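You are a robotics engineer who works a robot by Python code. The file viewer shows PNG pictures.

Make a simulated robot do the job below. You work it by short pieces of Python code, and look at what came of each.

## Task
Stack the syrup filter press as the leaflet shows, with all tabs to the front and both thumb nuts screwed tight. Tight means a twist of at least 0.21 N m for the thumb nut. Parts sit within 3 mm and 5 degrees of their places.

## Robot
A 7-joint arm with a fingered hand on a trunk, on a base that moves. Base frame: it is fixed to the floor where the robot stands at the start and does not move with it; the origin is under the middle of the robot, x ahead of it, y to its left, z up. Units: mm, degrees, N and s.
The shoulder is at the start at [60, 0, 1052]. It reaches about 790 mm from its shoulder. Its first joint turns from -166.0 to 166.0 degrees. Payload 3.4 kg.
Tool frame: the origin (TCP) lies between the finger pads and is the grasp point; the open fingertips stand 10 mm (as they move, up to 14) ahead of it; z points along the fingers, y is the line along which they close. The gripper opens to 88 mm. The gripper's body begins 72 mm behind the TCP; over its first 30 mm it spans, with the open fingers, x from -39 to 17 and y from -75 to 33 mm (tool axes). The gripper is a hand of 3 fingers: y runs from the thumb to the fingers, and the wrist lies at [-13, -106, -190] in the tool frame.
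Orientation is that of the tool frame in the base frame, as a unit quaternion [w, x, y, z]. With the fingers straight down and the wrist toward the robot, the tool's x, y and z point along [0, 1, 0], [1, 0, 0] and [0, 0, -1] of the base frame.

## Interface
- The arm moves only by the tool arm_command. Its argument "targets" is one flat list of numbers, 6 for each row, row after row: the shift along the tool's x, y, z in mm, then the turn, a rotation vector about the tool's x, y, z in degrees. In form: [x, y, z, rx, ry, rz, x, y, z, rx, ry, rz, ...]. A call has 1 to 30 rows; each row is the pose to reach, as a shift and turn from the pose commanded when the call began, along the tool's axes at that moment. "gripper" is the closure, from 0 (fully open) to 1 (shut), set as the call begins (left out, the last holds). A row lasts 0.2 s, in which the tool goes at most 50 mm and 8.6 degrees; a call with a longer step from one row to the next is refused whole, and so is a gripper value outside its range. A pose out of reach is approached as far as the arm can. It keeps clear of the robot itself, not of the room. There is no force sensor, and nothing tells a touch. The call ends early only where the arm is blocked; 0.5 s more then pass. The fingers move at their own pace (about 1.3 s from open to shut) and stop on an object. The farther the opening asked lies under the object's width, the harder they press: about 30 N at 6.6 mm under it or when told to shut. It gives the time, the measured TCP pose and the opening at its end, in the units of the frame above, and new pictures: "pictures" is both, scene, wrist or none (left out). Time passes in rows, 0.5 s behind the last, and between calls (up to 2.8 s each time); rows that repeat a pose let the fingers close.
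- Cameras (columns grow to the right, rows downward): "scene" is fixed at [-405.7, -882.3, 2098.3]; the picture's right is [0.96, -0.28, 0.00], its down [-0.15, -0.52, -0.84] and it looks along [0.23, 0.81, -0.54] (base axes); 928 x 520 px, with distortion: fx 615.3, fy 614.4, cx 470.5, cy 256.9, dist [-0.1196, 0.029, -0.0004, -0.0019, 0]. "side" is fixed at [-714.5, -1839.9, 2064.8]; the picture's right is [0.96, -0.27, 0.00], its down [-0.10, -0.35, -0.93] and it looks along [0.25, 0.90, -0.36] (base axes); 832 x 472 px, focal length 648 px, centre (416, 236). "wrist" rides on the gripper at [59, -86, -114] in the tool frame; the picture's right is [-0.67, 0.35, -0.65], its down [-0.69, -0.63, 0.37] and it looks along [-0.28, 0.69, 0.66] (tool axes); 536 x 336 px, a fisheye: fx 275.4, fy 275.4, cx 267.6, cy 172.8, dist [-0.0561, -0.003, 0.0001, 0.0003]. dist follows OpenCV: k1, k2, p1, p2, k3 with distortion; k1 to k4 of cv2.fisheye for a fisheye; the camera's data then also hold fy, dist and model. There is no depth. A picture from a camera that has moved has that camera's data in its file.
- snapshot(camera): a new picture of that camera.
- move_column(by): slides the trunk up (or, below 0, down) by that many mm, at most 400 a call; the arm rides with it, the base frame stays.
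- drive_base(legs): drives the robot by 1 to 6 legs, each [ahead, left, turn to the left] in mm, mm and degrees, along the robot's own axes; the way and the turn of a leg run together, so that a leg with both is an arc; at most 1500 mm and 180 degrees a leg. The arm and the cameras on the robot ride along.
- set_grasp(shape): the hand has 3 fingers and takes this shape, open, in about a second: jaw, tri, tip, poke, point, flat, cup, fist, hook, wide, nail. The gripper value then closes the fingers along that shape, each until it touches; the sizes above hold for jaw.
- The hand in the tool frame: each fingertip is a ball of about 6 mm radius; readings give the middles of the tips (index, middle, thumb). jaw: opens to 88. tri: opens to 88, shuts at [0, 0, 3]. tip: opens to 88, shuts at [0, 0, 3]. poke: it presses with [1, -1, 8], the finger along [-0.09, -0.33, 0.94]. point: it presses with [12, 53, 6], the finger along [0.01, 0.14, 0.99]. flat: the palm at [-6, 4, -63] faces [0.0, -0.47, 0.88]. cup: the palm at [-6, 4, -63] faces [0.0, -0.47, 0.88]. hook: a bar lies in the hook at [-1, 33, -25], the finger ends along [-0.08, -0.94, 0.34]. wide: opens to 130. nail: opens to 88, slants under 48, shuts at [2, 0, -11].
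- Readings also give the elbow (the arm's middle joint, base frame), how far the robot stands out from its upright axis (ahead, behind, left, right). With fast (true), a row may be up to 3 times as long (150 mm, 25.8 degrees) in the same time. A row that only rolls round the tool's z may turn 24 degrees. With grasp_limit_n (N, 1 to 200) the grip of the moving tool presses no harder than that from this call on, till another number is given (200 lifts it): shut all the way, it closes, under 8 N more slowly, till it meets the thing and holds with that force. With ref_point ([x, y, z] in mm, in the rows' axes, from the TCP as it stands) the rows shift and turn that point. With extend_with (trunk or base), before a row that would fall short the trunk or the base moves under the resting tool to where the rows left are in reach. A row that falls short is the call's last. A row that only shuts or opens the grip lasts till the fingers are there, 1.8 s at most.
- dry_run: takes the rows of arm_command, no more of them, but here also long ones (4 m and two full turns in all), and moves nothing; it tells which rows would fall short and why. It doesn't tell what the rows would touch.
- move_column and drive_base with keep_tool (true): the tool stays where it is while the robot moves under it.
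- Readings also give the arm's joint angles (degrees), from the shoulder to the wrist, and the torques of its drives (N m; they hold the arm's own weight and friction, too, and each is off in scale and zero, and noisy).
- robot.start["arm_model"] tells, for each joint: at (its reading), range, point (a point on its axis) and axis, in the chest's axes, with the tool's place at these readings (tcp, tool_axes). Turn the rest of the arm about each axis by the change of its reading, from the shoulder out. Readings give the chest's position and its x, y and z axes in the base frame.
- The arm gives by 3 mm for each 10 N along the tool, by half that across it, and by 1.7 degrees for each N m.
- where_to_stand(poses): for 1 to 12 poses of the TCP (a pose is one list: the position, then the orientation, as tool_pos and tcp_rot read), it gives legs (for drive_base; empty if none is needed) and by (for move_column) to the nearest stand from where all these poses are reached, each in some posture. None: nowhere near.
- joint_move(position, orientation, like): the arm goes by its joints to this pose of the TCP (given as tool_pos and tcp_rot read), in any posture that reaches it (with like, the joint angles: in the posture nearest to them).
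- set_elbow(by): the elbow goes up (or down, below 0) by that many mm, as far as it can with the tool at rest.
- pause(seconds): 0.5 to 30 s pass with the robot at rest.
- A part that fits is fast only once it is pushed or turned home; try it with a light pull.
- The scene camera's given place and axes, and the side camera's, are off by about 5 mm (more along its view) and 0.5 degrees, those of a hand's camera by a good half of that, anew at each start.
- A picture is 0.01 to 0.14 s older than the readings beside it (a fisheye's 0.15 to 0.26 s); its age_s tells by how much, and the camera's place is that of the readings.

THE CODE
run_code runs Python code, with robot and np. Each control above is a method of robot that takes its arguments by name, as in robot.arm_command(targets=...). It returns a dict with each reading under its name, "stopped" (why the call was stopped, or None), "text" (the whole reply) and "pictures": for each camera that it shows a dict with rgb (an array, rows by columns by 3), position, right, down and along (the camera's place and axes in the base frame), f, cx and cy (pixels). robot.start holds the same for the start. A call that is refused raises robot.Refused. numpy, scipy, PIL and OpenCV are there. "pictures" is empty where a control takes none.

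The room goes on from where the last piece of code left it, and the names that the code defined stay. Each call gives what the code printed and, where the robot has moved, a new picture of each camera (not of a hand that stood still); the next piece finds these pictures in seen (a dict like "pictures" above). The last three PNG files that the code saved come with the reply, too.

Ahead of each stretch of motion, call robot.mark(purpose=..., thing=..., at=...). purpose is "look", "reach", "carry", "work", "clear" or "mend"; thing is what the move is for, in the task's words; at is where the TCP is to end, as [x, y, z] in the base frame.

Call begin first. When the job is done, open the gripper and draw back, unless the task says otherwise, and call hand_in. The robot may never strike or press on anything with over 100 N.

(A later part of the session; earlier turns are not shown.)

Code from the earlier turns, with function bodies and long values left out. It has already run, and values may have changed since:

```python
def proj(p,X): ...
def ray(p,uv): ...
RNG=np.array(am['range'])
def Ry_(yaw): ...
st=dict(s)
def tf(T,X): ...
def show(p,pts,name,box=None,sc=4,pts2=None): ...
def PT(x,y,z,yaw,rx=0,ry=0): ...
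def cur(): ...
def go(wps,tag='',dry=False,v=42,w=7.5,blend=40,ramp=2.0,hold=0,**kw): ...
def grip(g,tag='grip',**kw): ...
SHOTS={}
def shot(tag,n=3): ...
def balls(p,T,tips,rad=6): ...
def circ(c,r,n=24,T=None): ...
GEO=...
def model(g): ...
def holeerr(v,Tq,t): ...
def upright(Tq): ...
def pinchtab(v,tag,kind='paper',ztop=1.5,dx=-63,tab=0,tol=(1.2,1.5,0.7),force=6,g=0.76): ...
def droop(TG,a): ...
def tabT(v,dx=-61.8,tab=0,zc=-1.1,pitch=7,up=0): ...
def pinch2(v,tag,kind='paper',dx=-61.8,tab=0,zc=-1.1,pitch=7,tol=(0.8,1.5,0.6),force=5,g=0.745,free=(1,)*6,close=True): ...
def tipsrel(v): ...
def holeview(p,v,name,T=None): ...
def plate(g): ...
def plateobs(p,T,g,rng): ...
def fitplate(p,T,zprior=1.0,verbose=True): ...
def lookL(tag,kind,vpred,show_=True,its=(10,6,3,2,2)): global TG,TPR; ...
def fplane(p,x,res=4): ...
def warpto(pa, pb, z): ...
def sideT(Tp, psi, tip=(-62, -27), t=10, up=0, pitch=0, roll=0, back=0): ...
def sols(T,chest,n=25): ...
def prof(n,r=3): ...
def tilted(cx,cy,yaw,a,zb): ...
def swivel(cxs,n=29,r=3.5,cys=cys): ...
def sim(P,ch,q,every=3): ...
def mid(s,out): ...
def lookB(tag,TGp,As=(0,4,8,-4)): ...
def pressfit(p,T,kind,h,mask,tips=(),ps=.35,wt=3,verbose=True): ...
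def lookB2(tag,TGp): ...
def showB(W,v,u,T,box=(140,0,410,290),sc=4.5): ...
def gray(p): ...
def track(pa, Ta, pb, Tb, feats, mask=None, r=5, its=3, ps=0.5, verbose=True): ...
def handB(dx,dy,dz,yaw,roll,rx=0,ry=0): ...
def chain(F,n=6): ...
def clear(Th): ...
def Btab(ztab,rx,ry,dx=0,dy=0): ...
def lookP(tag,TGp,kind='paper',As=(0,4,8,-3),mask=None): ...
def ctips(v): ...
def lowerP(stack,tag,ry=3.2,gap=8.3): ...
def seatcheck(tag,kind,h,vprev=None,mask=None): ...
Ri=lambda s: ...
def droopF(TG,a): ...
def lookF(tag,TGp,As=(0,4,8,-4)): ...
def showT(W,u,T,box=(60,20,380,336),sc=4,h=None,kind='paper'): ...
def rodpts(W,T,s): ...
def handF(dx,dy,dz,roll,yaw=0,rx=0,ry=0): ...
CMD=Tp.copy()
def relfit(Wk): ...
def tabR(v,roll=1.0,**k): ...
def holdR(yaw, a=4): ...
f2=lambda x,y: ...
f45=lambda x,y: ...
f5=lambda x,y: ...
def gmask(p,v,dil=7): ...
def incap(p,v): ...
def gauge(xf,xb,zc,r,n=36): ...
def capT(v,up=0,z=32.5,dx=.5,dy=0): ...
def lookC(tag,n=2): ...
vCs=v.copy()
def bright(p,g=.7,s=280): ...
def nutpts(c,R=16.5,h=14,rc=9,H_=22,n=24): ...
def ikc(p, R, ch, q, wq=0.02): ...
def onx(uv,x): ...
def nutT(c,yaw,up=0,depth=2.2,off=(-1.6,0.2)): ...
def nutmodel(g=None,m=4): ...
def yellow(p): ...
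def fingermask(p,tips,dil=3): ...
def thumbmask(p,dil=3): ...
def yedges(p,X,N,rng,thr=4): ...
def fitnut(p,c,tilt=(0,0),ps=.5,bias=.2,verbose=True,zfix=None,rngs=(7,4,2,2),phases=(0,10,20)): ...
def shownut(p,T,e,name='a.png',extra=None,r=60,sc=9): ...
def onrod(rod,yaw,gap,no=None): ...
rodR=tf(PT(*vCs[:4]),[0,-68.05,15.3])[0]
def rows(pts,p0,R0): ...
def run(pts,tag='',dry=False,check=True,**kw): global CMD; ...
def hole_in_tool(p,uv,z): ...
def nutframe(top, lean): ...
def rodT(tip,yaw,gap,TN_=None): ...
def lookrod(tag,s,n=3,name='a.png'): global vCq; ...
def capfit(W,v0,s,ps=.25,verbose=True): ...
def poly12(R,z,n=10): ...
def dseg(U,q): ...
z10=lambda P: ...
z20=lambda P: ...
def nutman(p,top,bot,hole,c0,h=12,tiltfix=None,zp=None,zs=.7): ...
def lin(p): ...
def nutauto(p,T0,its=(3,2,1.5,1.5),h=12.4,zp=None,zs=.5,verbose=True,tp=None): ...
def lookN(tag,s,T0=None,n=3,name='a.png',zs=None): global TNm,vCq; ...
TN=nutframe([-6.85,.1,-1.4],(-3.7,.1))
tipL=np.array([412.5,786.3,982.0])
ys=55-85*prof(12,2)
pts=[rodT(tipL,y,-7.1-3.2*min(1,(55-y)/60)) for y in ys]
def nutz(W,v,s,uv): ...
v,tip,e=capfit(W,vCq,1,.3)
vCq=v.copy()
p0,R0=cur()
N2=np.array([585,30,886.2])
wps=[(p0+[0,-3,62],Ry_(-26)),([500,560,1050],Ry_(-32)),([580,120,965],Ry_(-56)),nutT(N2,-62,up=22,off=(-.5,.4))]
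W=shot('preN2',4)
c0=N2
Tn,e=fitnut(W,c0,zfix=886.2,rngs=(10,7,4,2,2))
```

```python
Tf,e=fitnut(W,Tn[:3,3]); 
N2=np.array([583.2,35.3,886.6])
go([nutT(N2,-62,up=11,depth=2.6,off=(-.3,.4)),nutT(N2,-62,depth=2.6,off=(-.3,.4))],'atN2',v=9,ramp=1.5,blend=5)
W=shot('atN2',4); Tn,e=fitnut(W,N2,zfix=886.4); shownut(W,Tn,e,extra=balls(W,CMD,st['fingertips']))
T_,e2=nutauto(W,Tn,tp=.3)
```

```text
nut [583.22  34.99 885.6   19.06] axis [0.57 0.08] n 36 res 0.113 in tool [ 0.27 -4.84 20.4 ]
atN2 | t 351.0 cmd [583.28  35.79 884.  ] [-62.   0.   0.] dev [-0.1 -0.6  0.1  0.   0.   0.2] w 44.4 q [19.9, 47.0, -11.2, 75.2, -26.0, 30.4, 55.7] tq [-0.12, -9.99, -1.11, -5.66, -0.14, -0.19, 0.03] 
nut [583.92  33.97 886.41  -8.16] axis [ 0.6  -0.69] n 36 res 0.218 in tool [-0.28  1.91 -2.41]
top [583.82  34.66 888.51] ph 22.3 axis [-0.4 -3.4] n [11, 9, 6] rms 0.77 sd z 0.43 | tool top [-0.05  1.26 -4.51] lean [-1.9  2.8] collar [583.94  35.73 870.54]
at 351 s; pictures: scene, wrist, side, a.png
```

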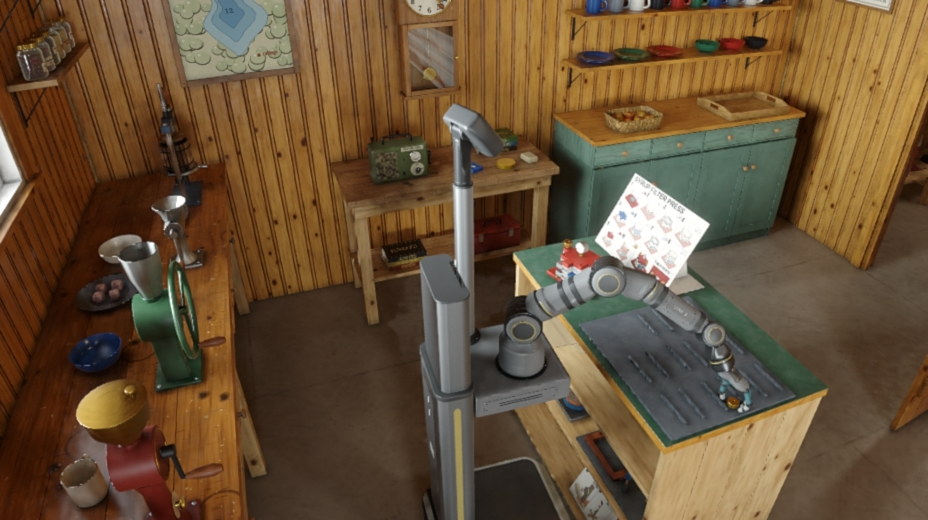

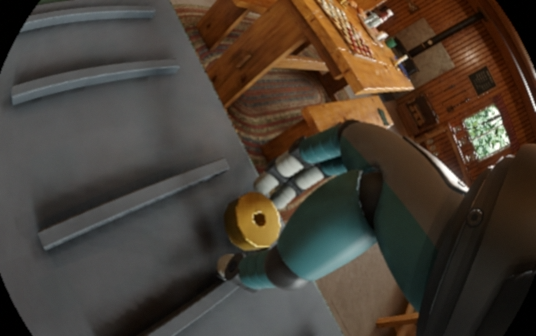

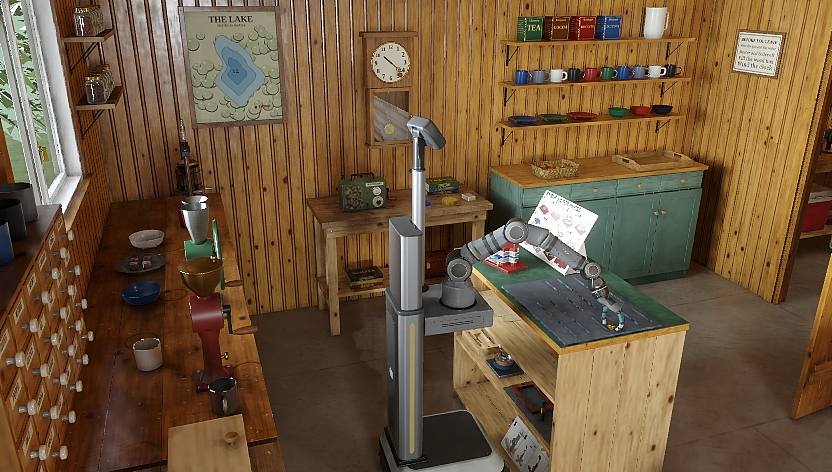

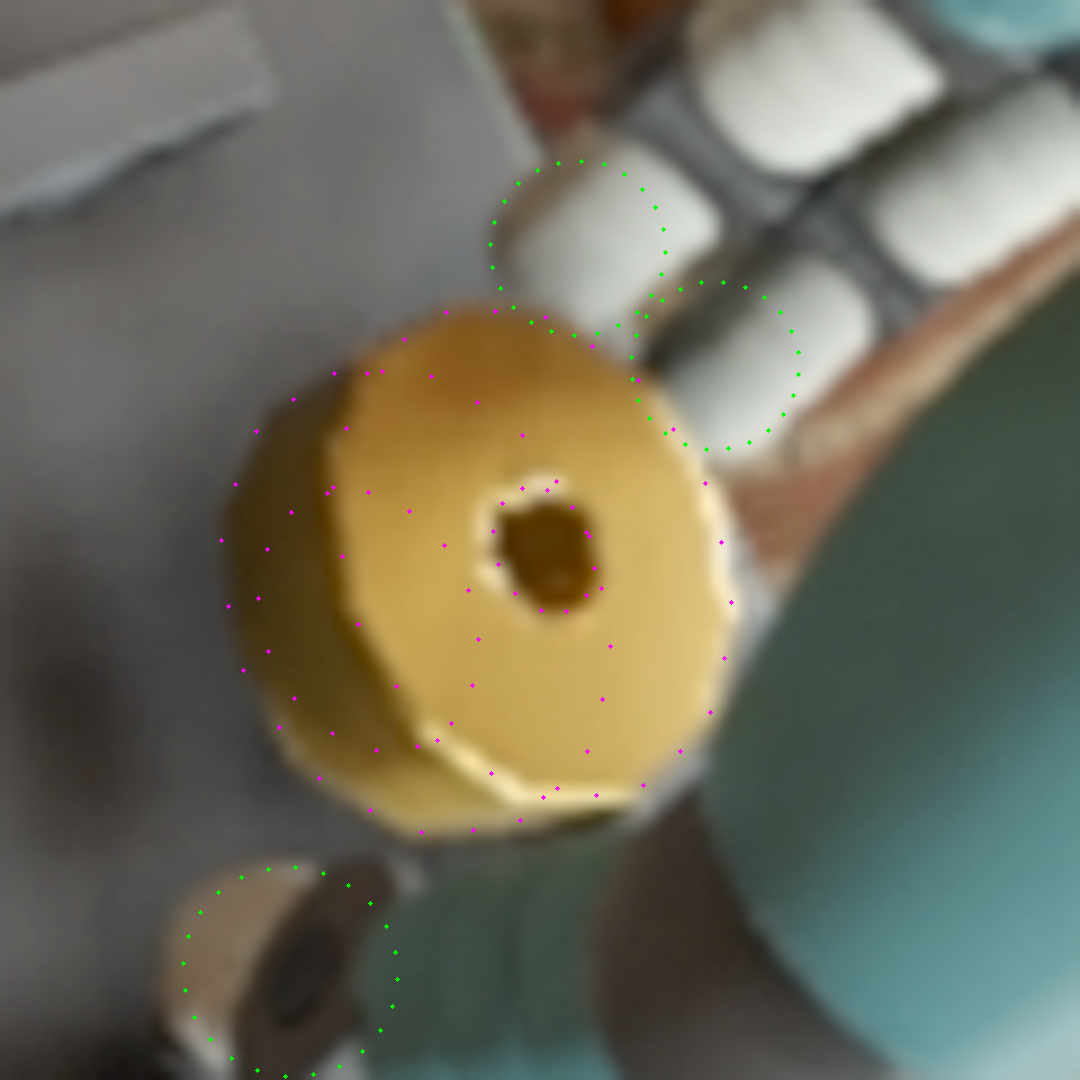

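```python
grip(0.73,'gripN2',grasp_limit_n=10)
W=shot('gripN2',2); c0=tf(CMD,[-.5,.6,-2.6])[0]; Tn,e=fitnut(W,c0,zfix=c0[2])
p0,R0=cur(); Y=68
robot.mark(purpose='carry',thing='thumb nut',at=[float(x) for x in rodR+[0,0,6]])
go([(p0+[0,3,24],Ry_(-60))],'liftN2',v=10,ramp=1.5)
W=shot('liftN2',3); c0=tf(CMD,[-.5,.6,-2.6])[0]; Tn,e=fitnut(W,c0,zfix=c0[2]); shownut(W,Tn,e,extra=balls(W,CMD,st['fingertips'])); print(st['fingertips'])
```

```text
gripN2 | t 352.4 cmd [583.28  35.79 884.  ] [-62.   0.   0.] dev [-0.1 -0.6  0.   0.   0.   0.2] w 27.8 q [19.9, 47.1, -11.2, 75.2, -26.0, 30.4, 55.8] tq [-0.01, -10.33, -1.11, -5.87, -0.19, -0.2, 0.0] 
[[5.0, 19.1, 3.6], [-8.8, 18.1, 3.5], [-0.1, -18.3, 2.6]]
nut [583.37  34.33 886.6   23.04] axis [ 2.09 -0.7 ] n 27 res 0.208 in tool [-0.61  1.34 -2.6 ]
liftN2 | t 353.8 cmd [583.28  38.79 908.  ] [-60.   0.   0.] dev [ 0.6 -0.2  1.4  0.1  0.3 -0.3] w 26.5 q [20.7, 43.8, -9.7, 75.8, -25.4, 32.2, 52.5] tq [-0.25, -10.57, -0.55, -6.27, -0.12, -0.25, -0.02] 
nut [583.23  37.39 910.6   22.59] axis [ 4.12 -0.41] n 26 res 0.231 in tool [-0.75  1.19 -2.6 ]
[[5.0, 19.1, 3.6], [-10.1, 19.1, 2.9], [-0.1, -18.3, 2.6]]
at 354 s; pictures: scene, wrist, side, a.png
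```

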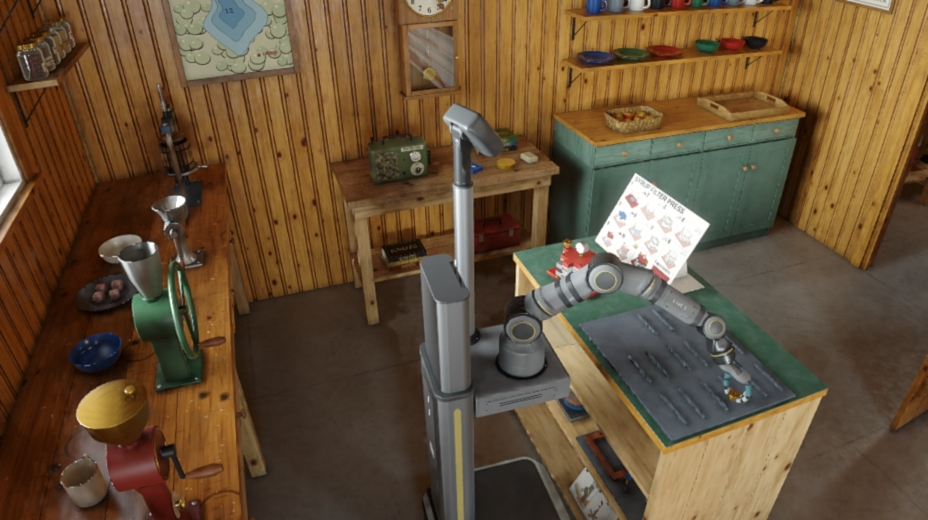

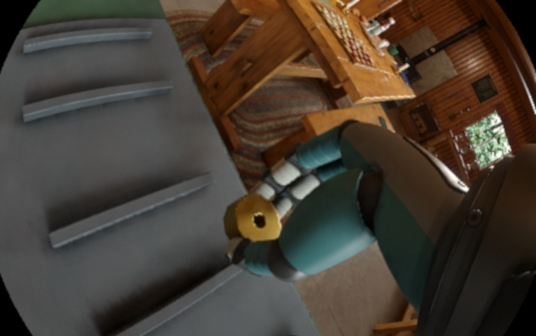

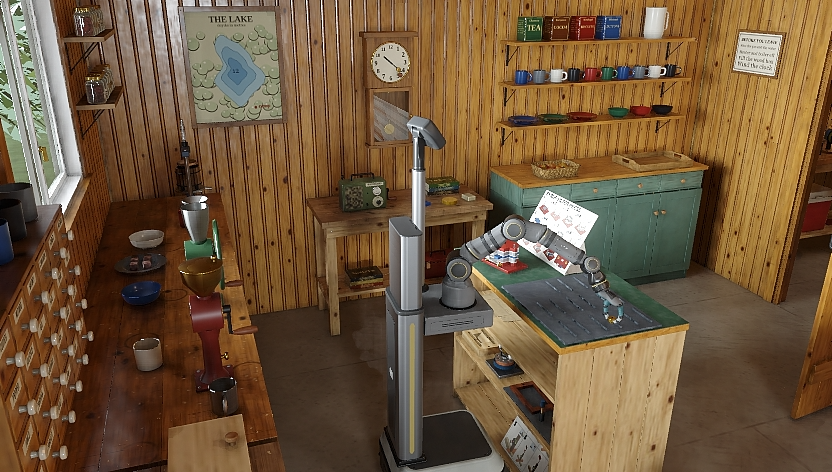

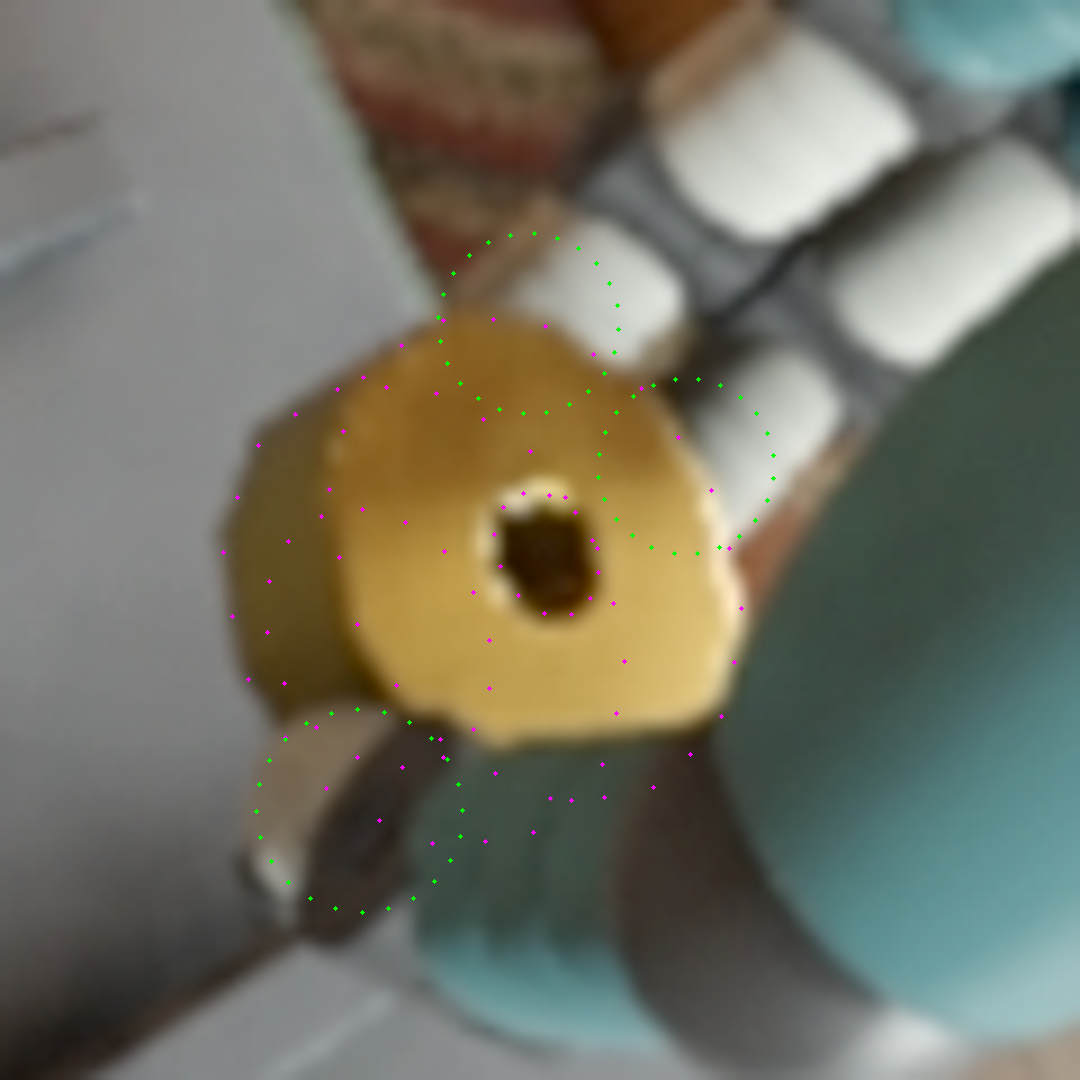

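```python
TN=nutframe([-.8,1.0,-2.5],(-.5,.5))
wps=[([590,190,975],Ry_(-2)),([530,500,1035],Ry_(52)),rodT(rodR+[.8,0,1],Y,26),rodT(rodR+[.8,0,1],Y,9)]
go(wps,'toRodR',v=42,w=8.3,blend=25,ramp=2.3)
vCq=np.r_[vCs[:4],0,0]+[1,0,1,0,0,0]
W,T_,tip=lookN('rodR1',-1,n=4)
v,tip,e=capfit(W,vCq,-1,.3); show(bright(W,.8,260),e,'b.png',(0,60,400,336),4,proj(W,np.r_[circ([0,-68.05,0],4.1,12,PT(*v)),circ([0,-68.05,15.3],2.75,12,PT(*v))]))
```

```text
toRodR | t 359.1 cmd [ 458.49  658.56 1005.32] [68.  -0.5 -0.5] dev [ 0.1  0.2 -1.6  0.3 -0.  -0.3] w 26.8 q [20.0, 29.2, 63.6, 99.0, -9.9, 34.2, -28.8] tq [0.07, -5.95, 4.07, -5.58, 0.29, -0.39, 0.02] 
cap [435.94 722.21 965.61  20.26  -0.06   0.15   0.85] n 134 mad 0.16 tip [459.54 658.4  980.98]
top [ 459.46  659.55 1007.85] ph 4.4 axis [-1.   0.3] n [7, 10, 7] rms 0.17 sd z 0.55 | tool top [-0.55  1.31 -2.51] lean [0.6 0.4] collar [459.78 659.47 989.85]
collar-tip [0.25 1.07 8.87] tips [[5.0, 19.1, 3.6], [-10.1, 19.1, 2.9], [-0.1, -18.3, 2.6]]
cap [435.94 722.2  965.62  20.26  -0.07   0.16   0.86] n 134 mad 0.16 tip [459.53 658.39 980.99]
at 359 s; pictures: scene, wrist, side, a.png, b.png
```

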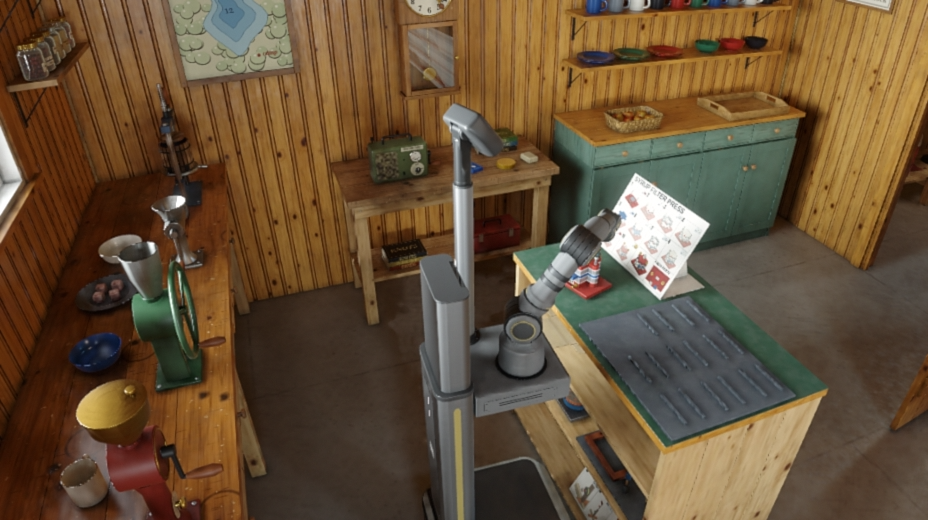

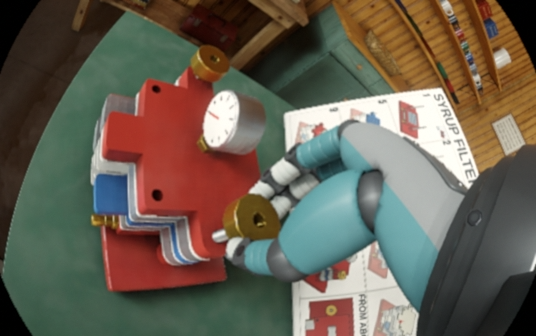

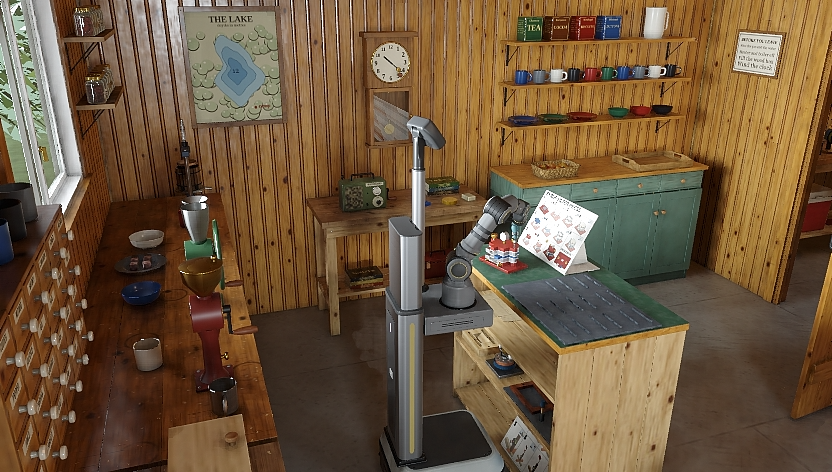

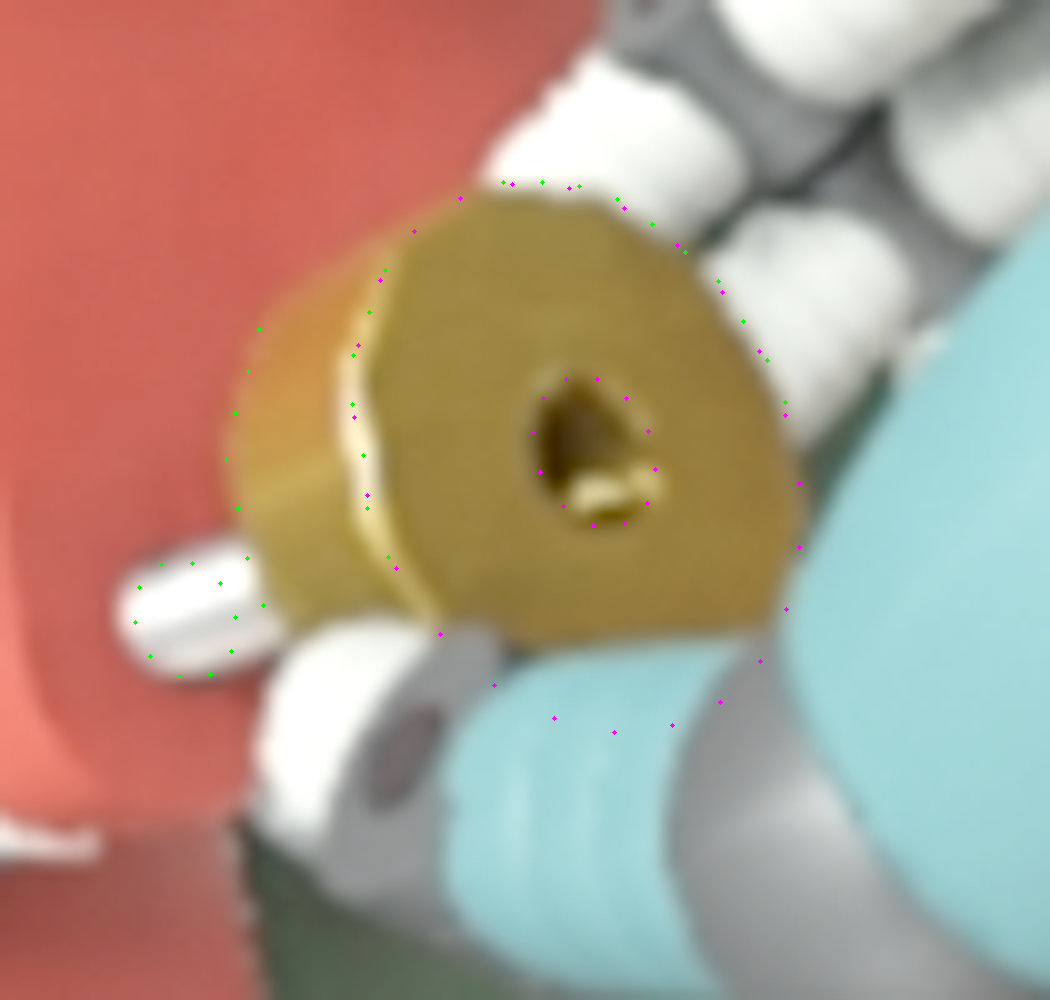

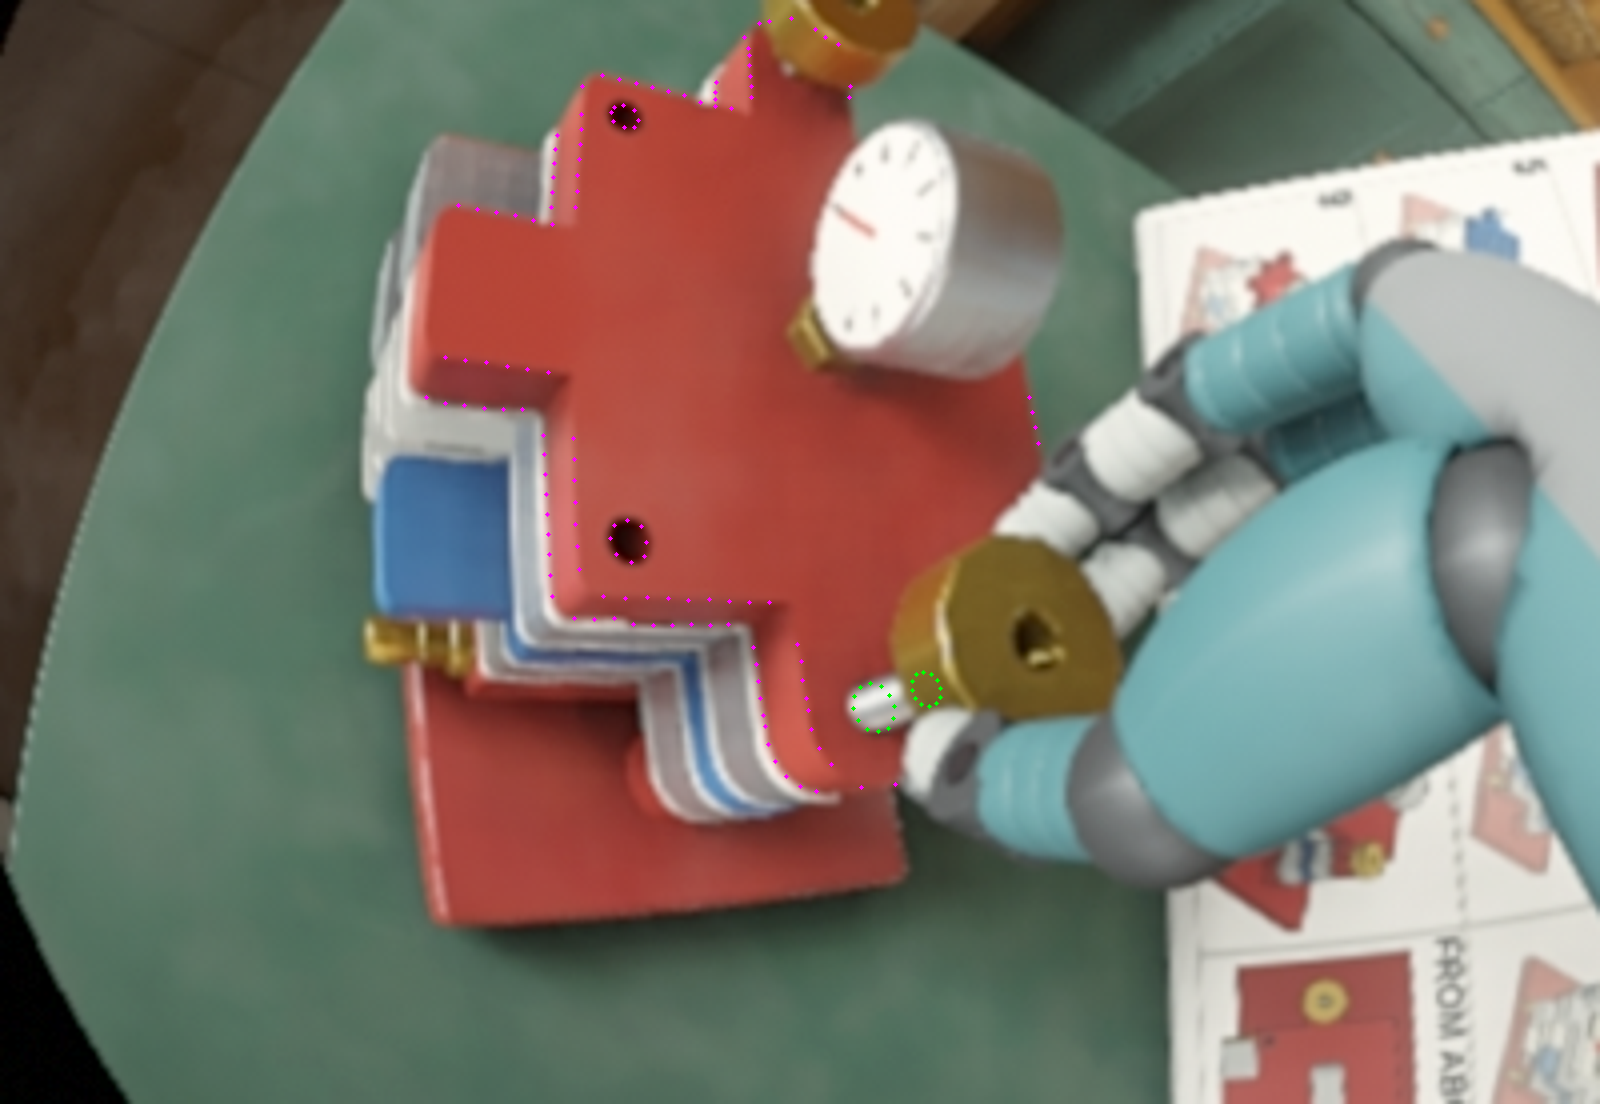

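```python
TN=nutframe([-.6,1.25,-2.5],(.2,.4)); tipR=tip+[-.1,.2,0]
go([rodT(tipR,Y,2.5),rodT(tipR,Y,-5)],'onR',v=3.5,w=1,ramp=1,blend=1)
W,T_,tip=lookN('onR',-1,n=3)
```

```text
onR | t 360.6 cmd [458.41 657.67 991.49] [68.  -0.4  0.2] dev [ 0.6 -0.6  0.7  0.1 -0.3 -0.1] w 26.8 q [19.6, 30.4, 62.7, 100.1, -10.3, 32.7, -29.1] tq [0.3, -5.94, 4.48, -5.15, 0.34, -0.45, -0.01] 
cap [436.16 721.69 964.27  20.13  -0.08   0.37   0.74] n 144 mad 0.15 tip [459.67 657.85 979.67]
top [457.87 657.17 996.39] ph 2.7 axis [0. 1.] n [7, 9, 7] rms 0.42 sd z 1.06 | tool top [ 0.33 -0.64 -4.91] lean [0.6 1.4] collar [457.87 656.85 978.39]
collar-tip [-1.8  -1.   -1.27] tips [[5.0, 19.1, 3.6], [-10.1, 19.1, 2.9], [-0.1, -18.3, 2.6]]
at 361 s; pictures: scene, wrist, side, a.png
```

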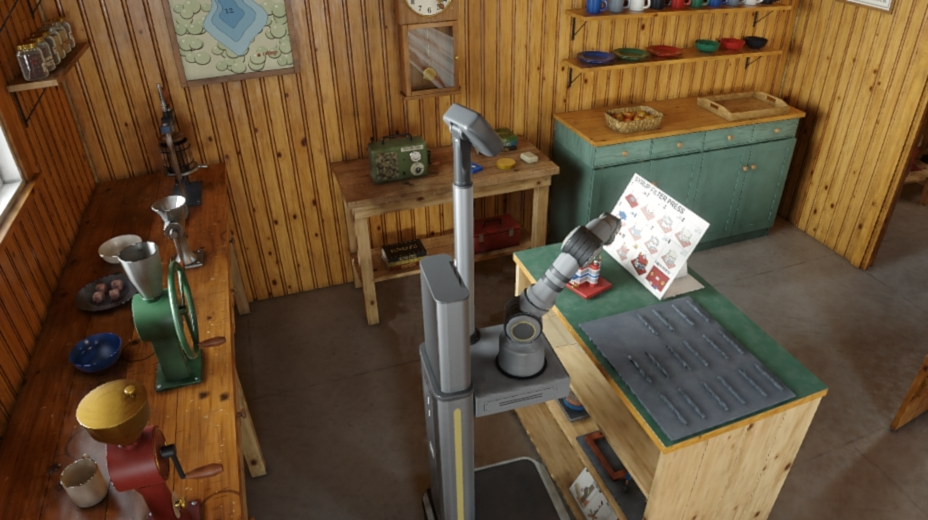

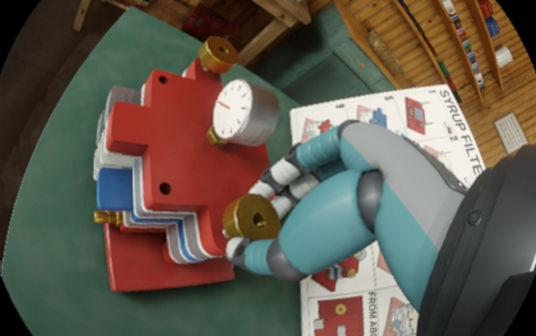

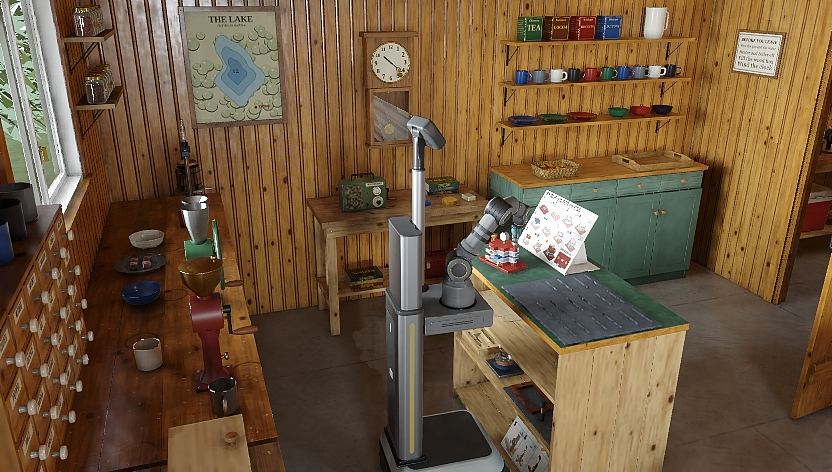

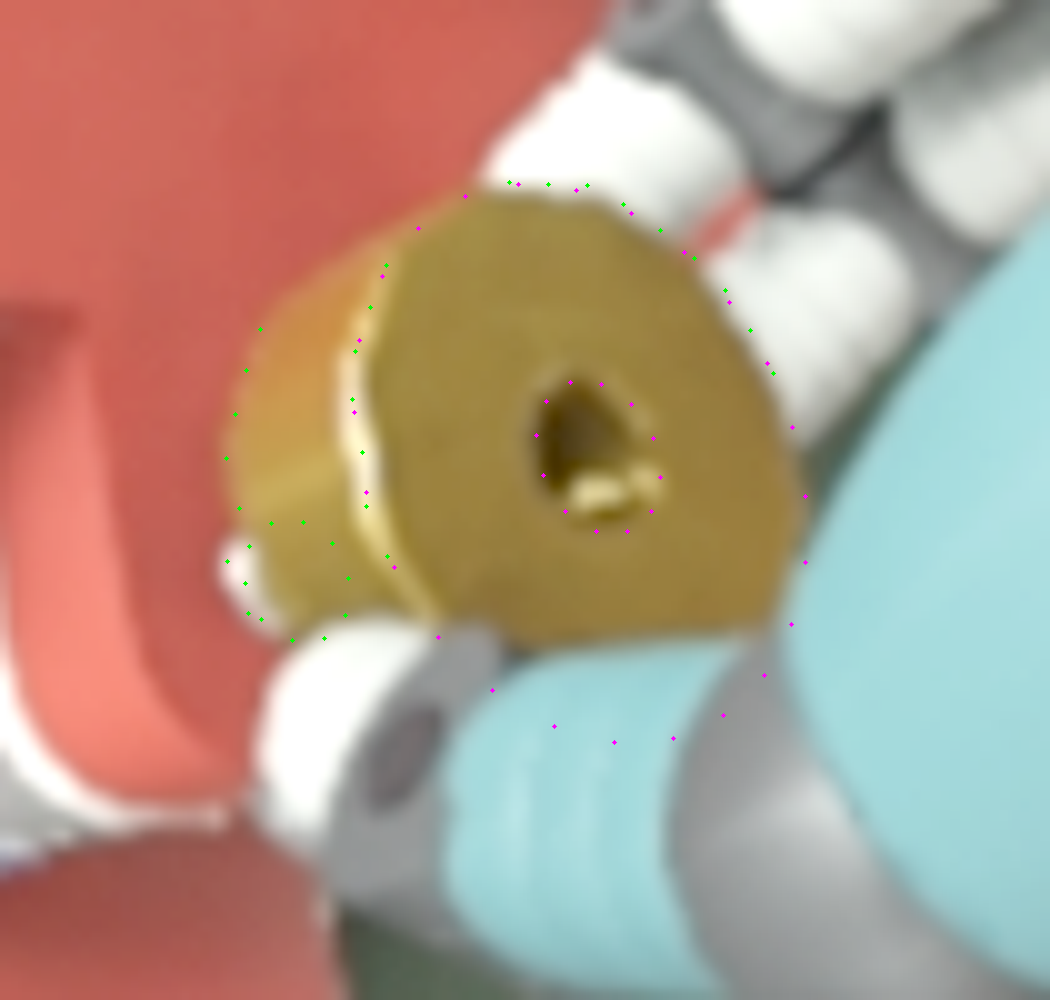

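```python
tipR=np.array([459.55,658.1,980.0]); print((CMD@TN)[:3,3]-tipR)
robot.mark(purpose='work',thing='thumb nut',at=[float(x) for x in rodT(tipR,-75,-11)[0]])
ys=Y-143*prof(19,2.2)
pts=[rodT(tipR,y,-4.5-min(5.5,(Y-y)/5)-1.5*(Y-y)/143) for y in ys]
run(pts,'turnR')
W=shot('turnR',3); v,tip,e=capfit(W,vCq,-1,.3); vCq=v.copy(); print(st['fingertips'])
show(bright(W,.7,270),None,'a.png',(200,175,305,275),10); show(bright(W,.8,260),e,'b.png',(0,60,400,336),4,proj(W,tf(PT(*v),model(GEO['cap'])[0][::2])))
```

```text
[-0.12  0.49 -4.01]
turnR | t 364.8 cmd [459.82 659.45 983.99] [-75.   -0.4   0.2] dev [-1.3  0.2  2.6 -0.4 -0.  -0.3] w 25.8 q [-45.7, 49.3, 10.3, 52.1, -37.2, 103.2, 128.7] tq [0.35, -9.61, -0.23, -5.41, -0.74, -0.22, 0.16] 
cap [437.49 723.91 963.84  19.8    0.    -0.33   0.92] n 34 mad 0.16 tip [460.46 659.86 979.14]
[[4.5, 18.1, 2.6], [-9.0, 18.5, 3.0], [-0.1, -18.3, 2.6]]
at 365 s; pictures: scene, wrist, side, a.png, b.png
```

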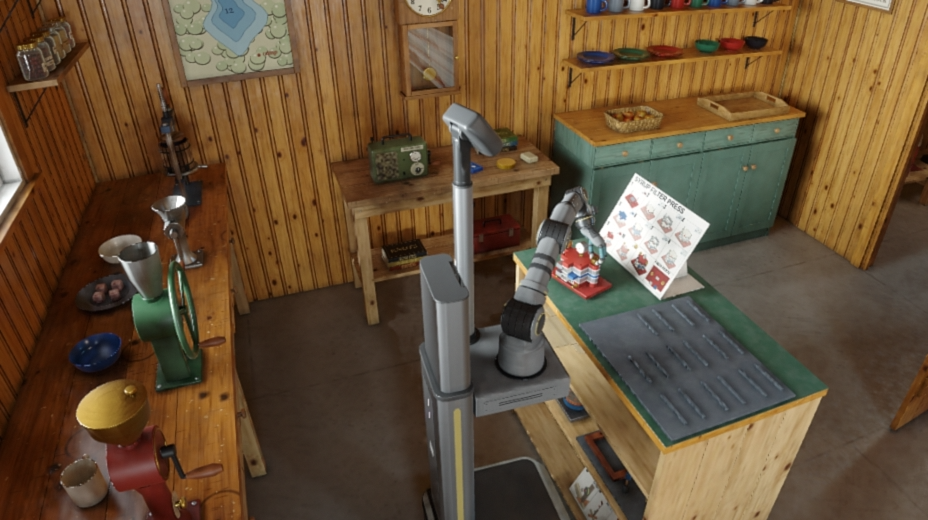

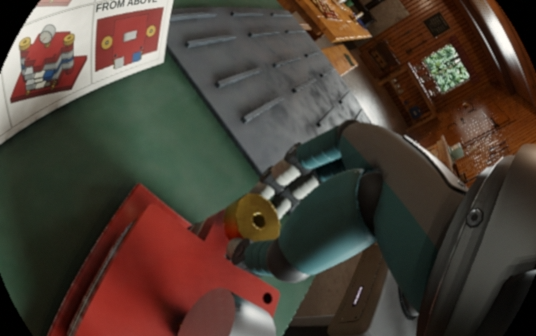

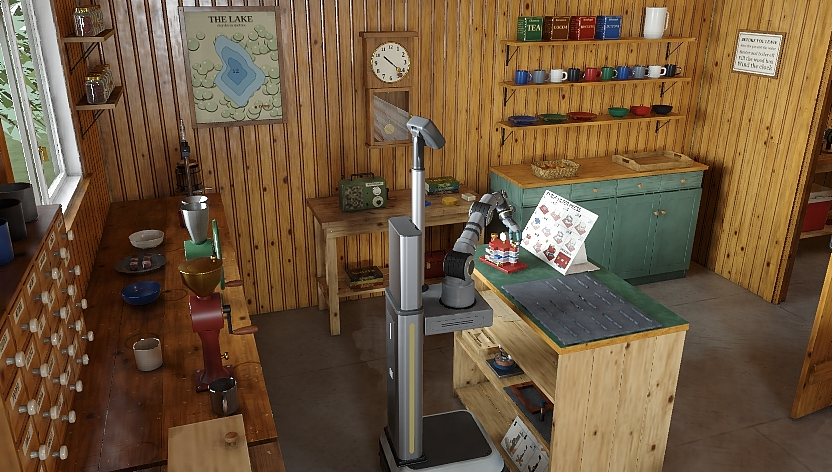

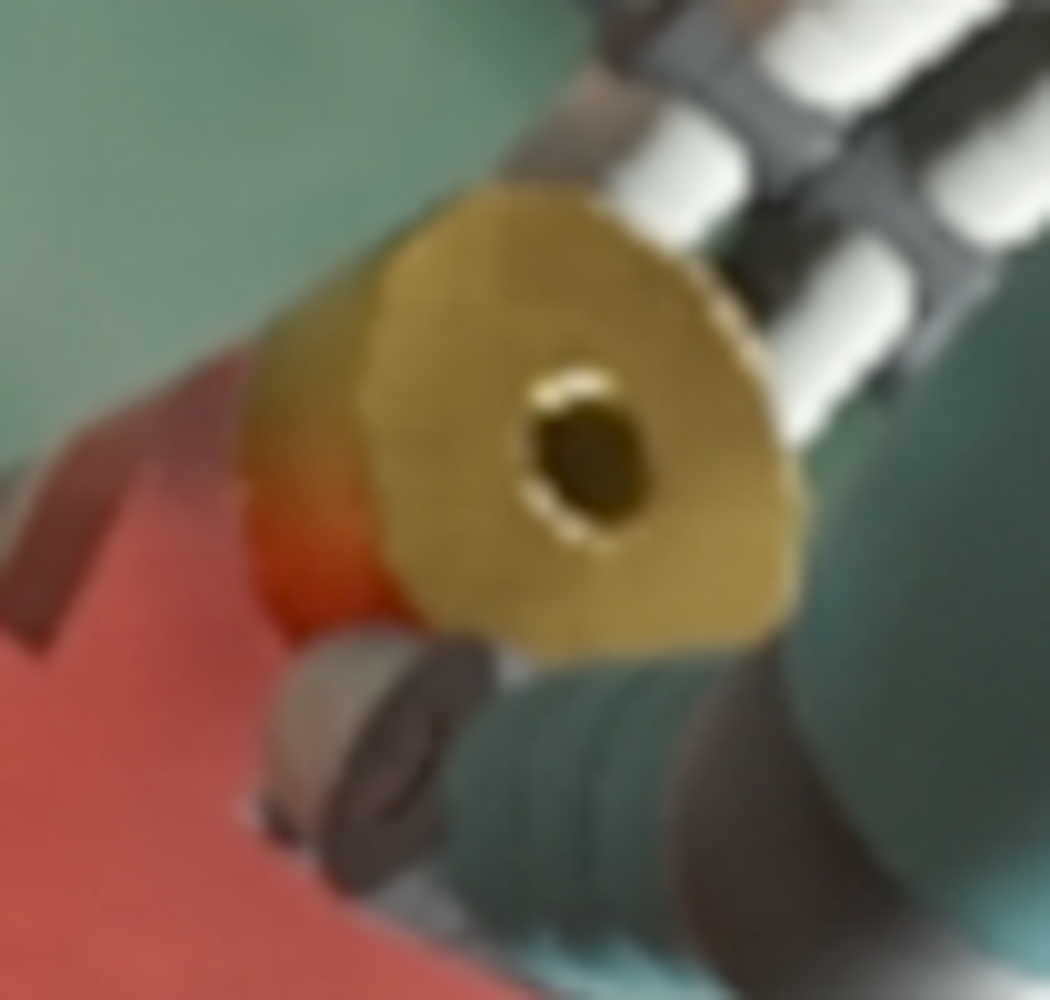

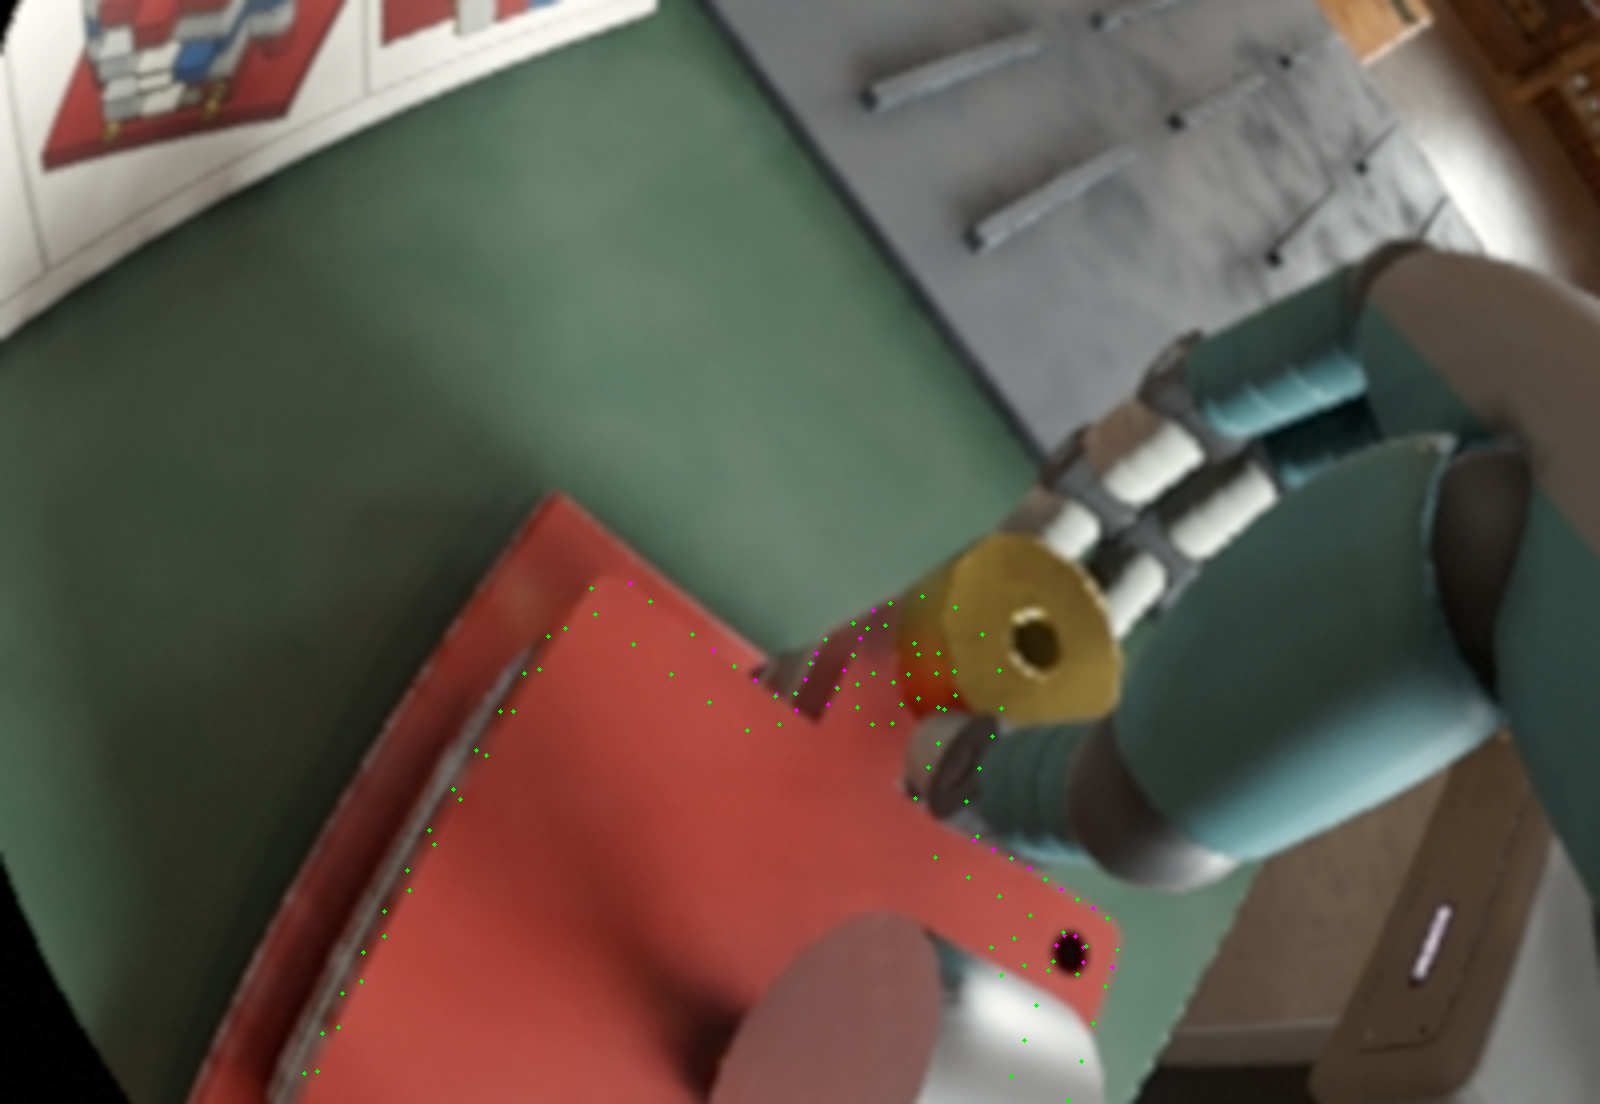

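```python
W=shot('R1',3)
v,tip,e=capfit(W,vCq,-1,.3)
print(st['fingertips'])
nutz(W,v,-1,(258.5,220.3))
from PIL import Image
Image.fromarray(bright(W,.6,290)['rgb'] if isinstance(bright(W,.6,290),dict) else bright(W,.6,290)).resize((1608,1008),Image.BICUBIC).save('a.png')
sc=robot.snapshot(camera='scene')['pictures']['scene']; Image.fromarray(sc['rgb']).resize((1856,1040),Image.BICUBIC).save('b.png')
print(RNG)
```

```text
cap [437.38 723.91 964.02  19.91   0.06  -0.51   1.02] n 38 mad 0.16 tip [460.43 659.87 979.25]
[[4.5, 18.1, 2.6], [-9.0, 18.5, 3.0], [-0.1, -18.3, 2.6]]
nut top over cap 24.03 collar gap 6.03 miss 0.38
[[-164.  164.]
 [ -84.  118.]
 [-147.  147.]
 [   2.  147.]
 [-164.  164.]
 [-115.  115.]
 [-172.  172.]]
at 365 s; pictures: a.png, b.png
```

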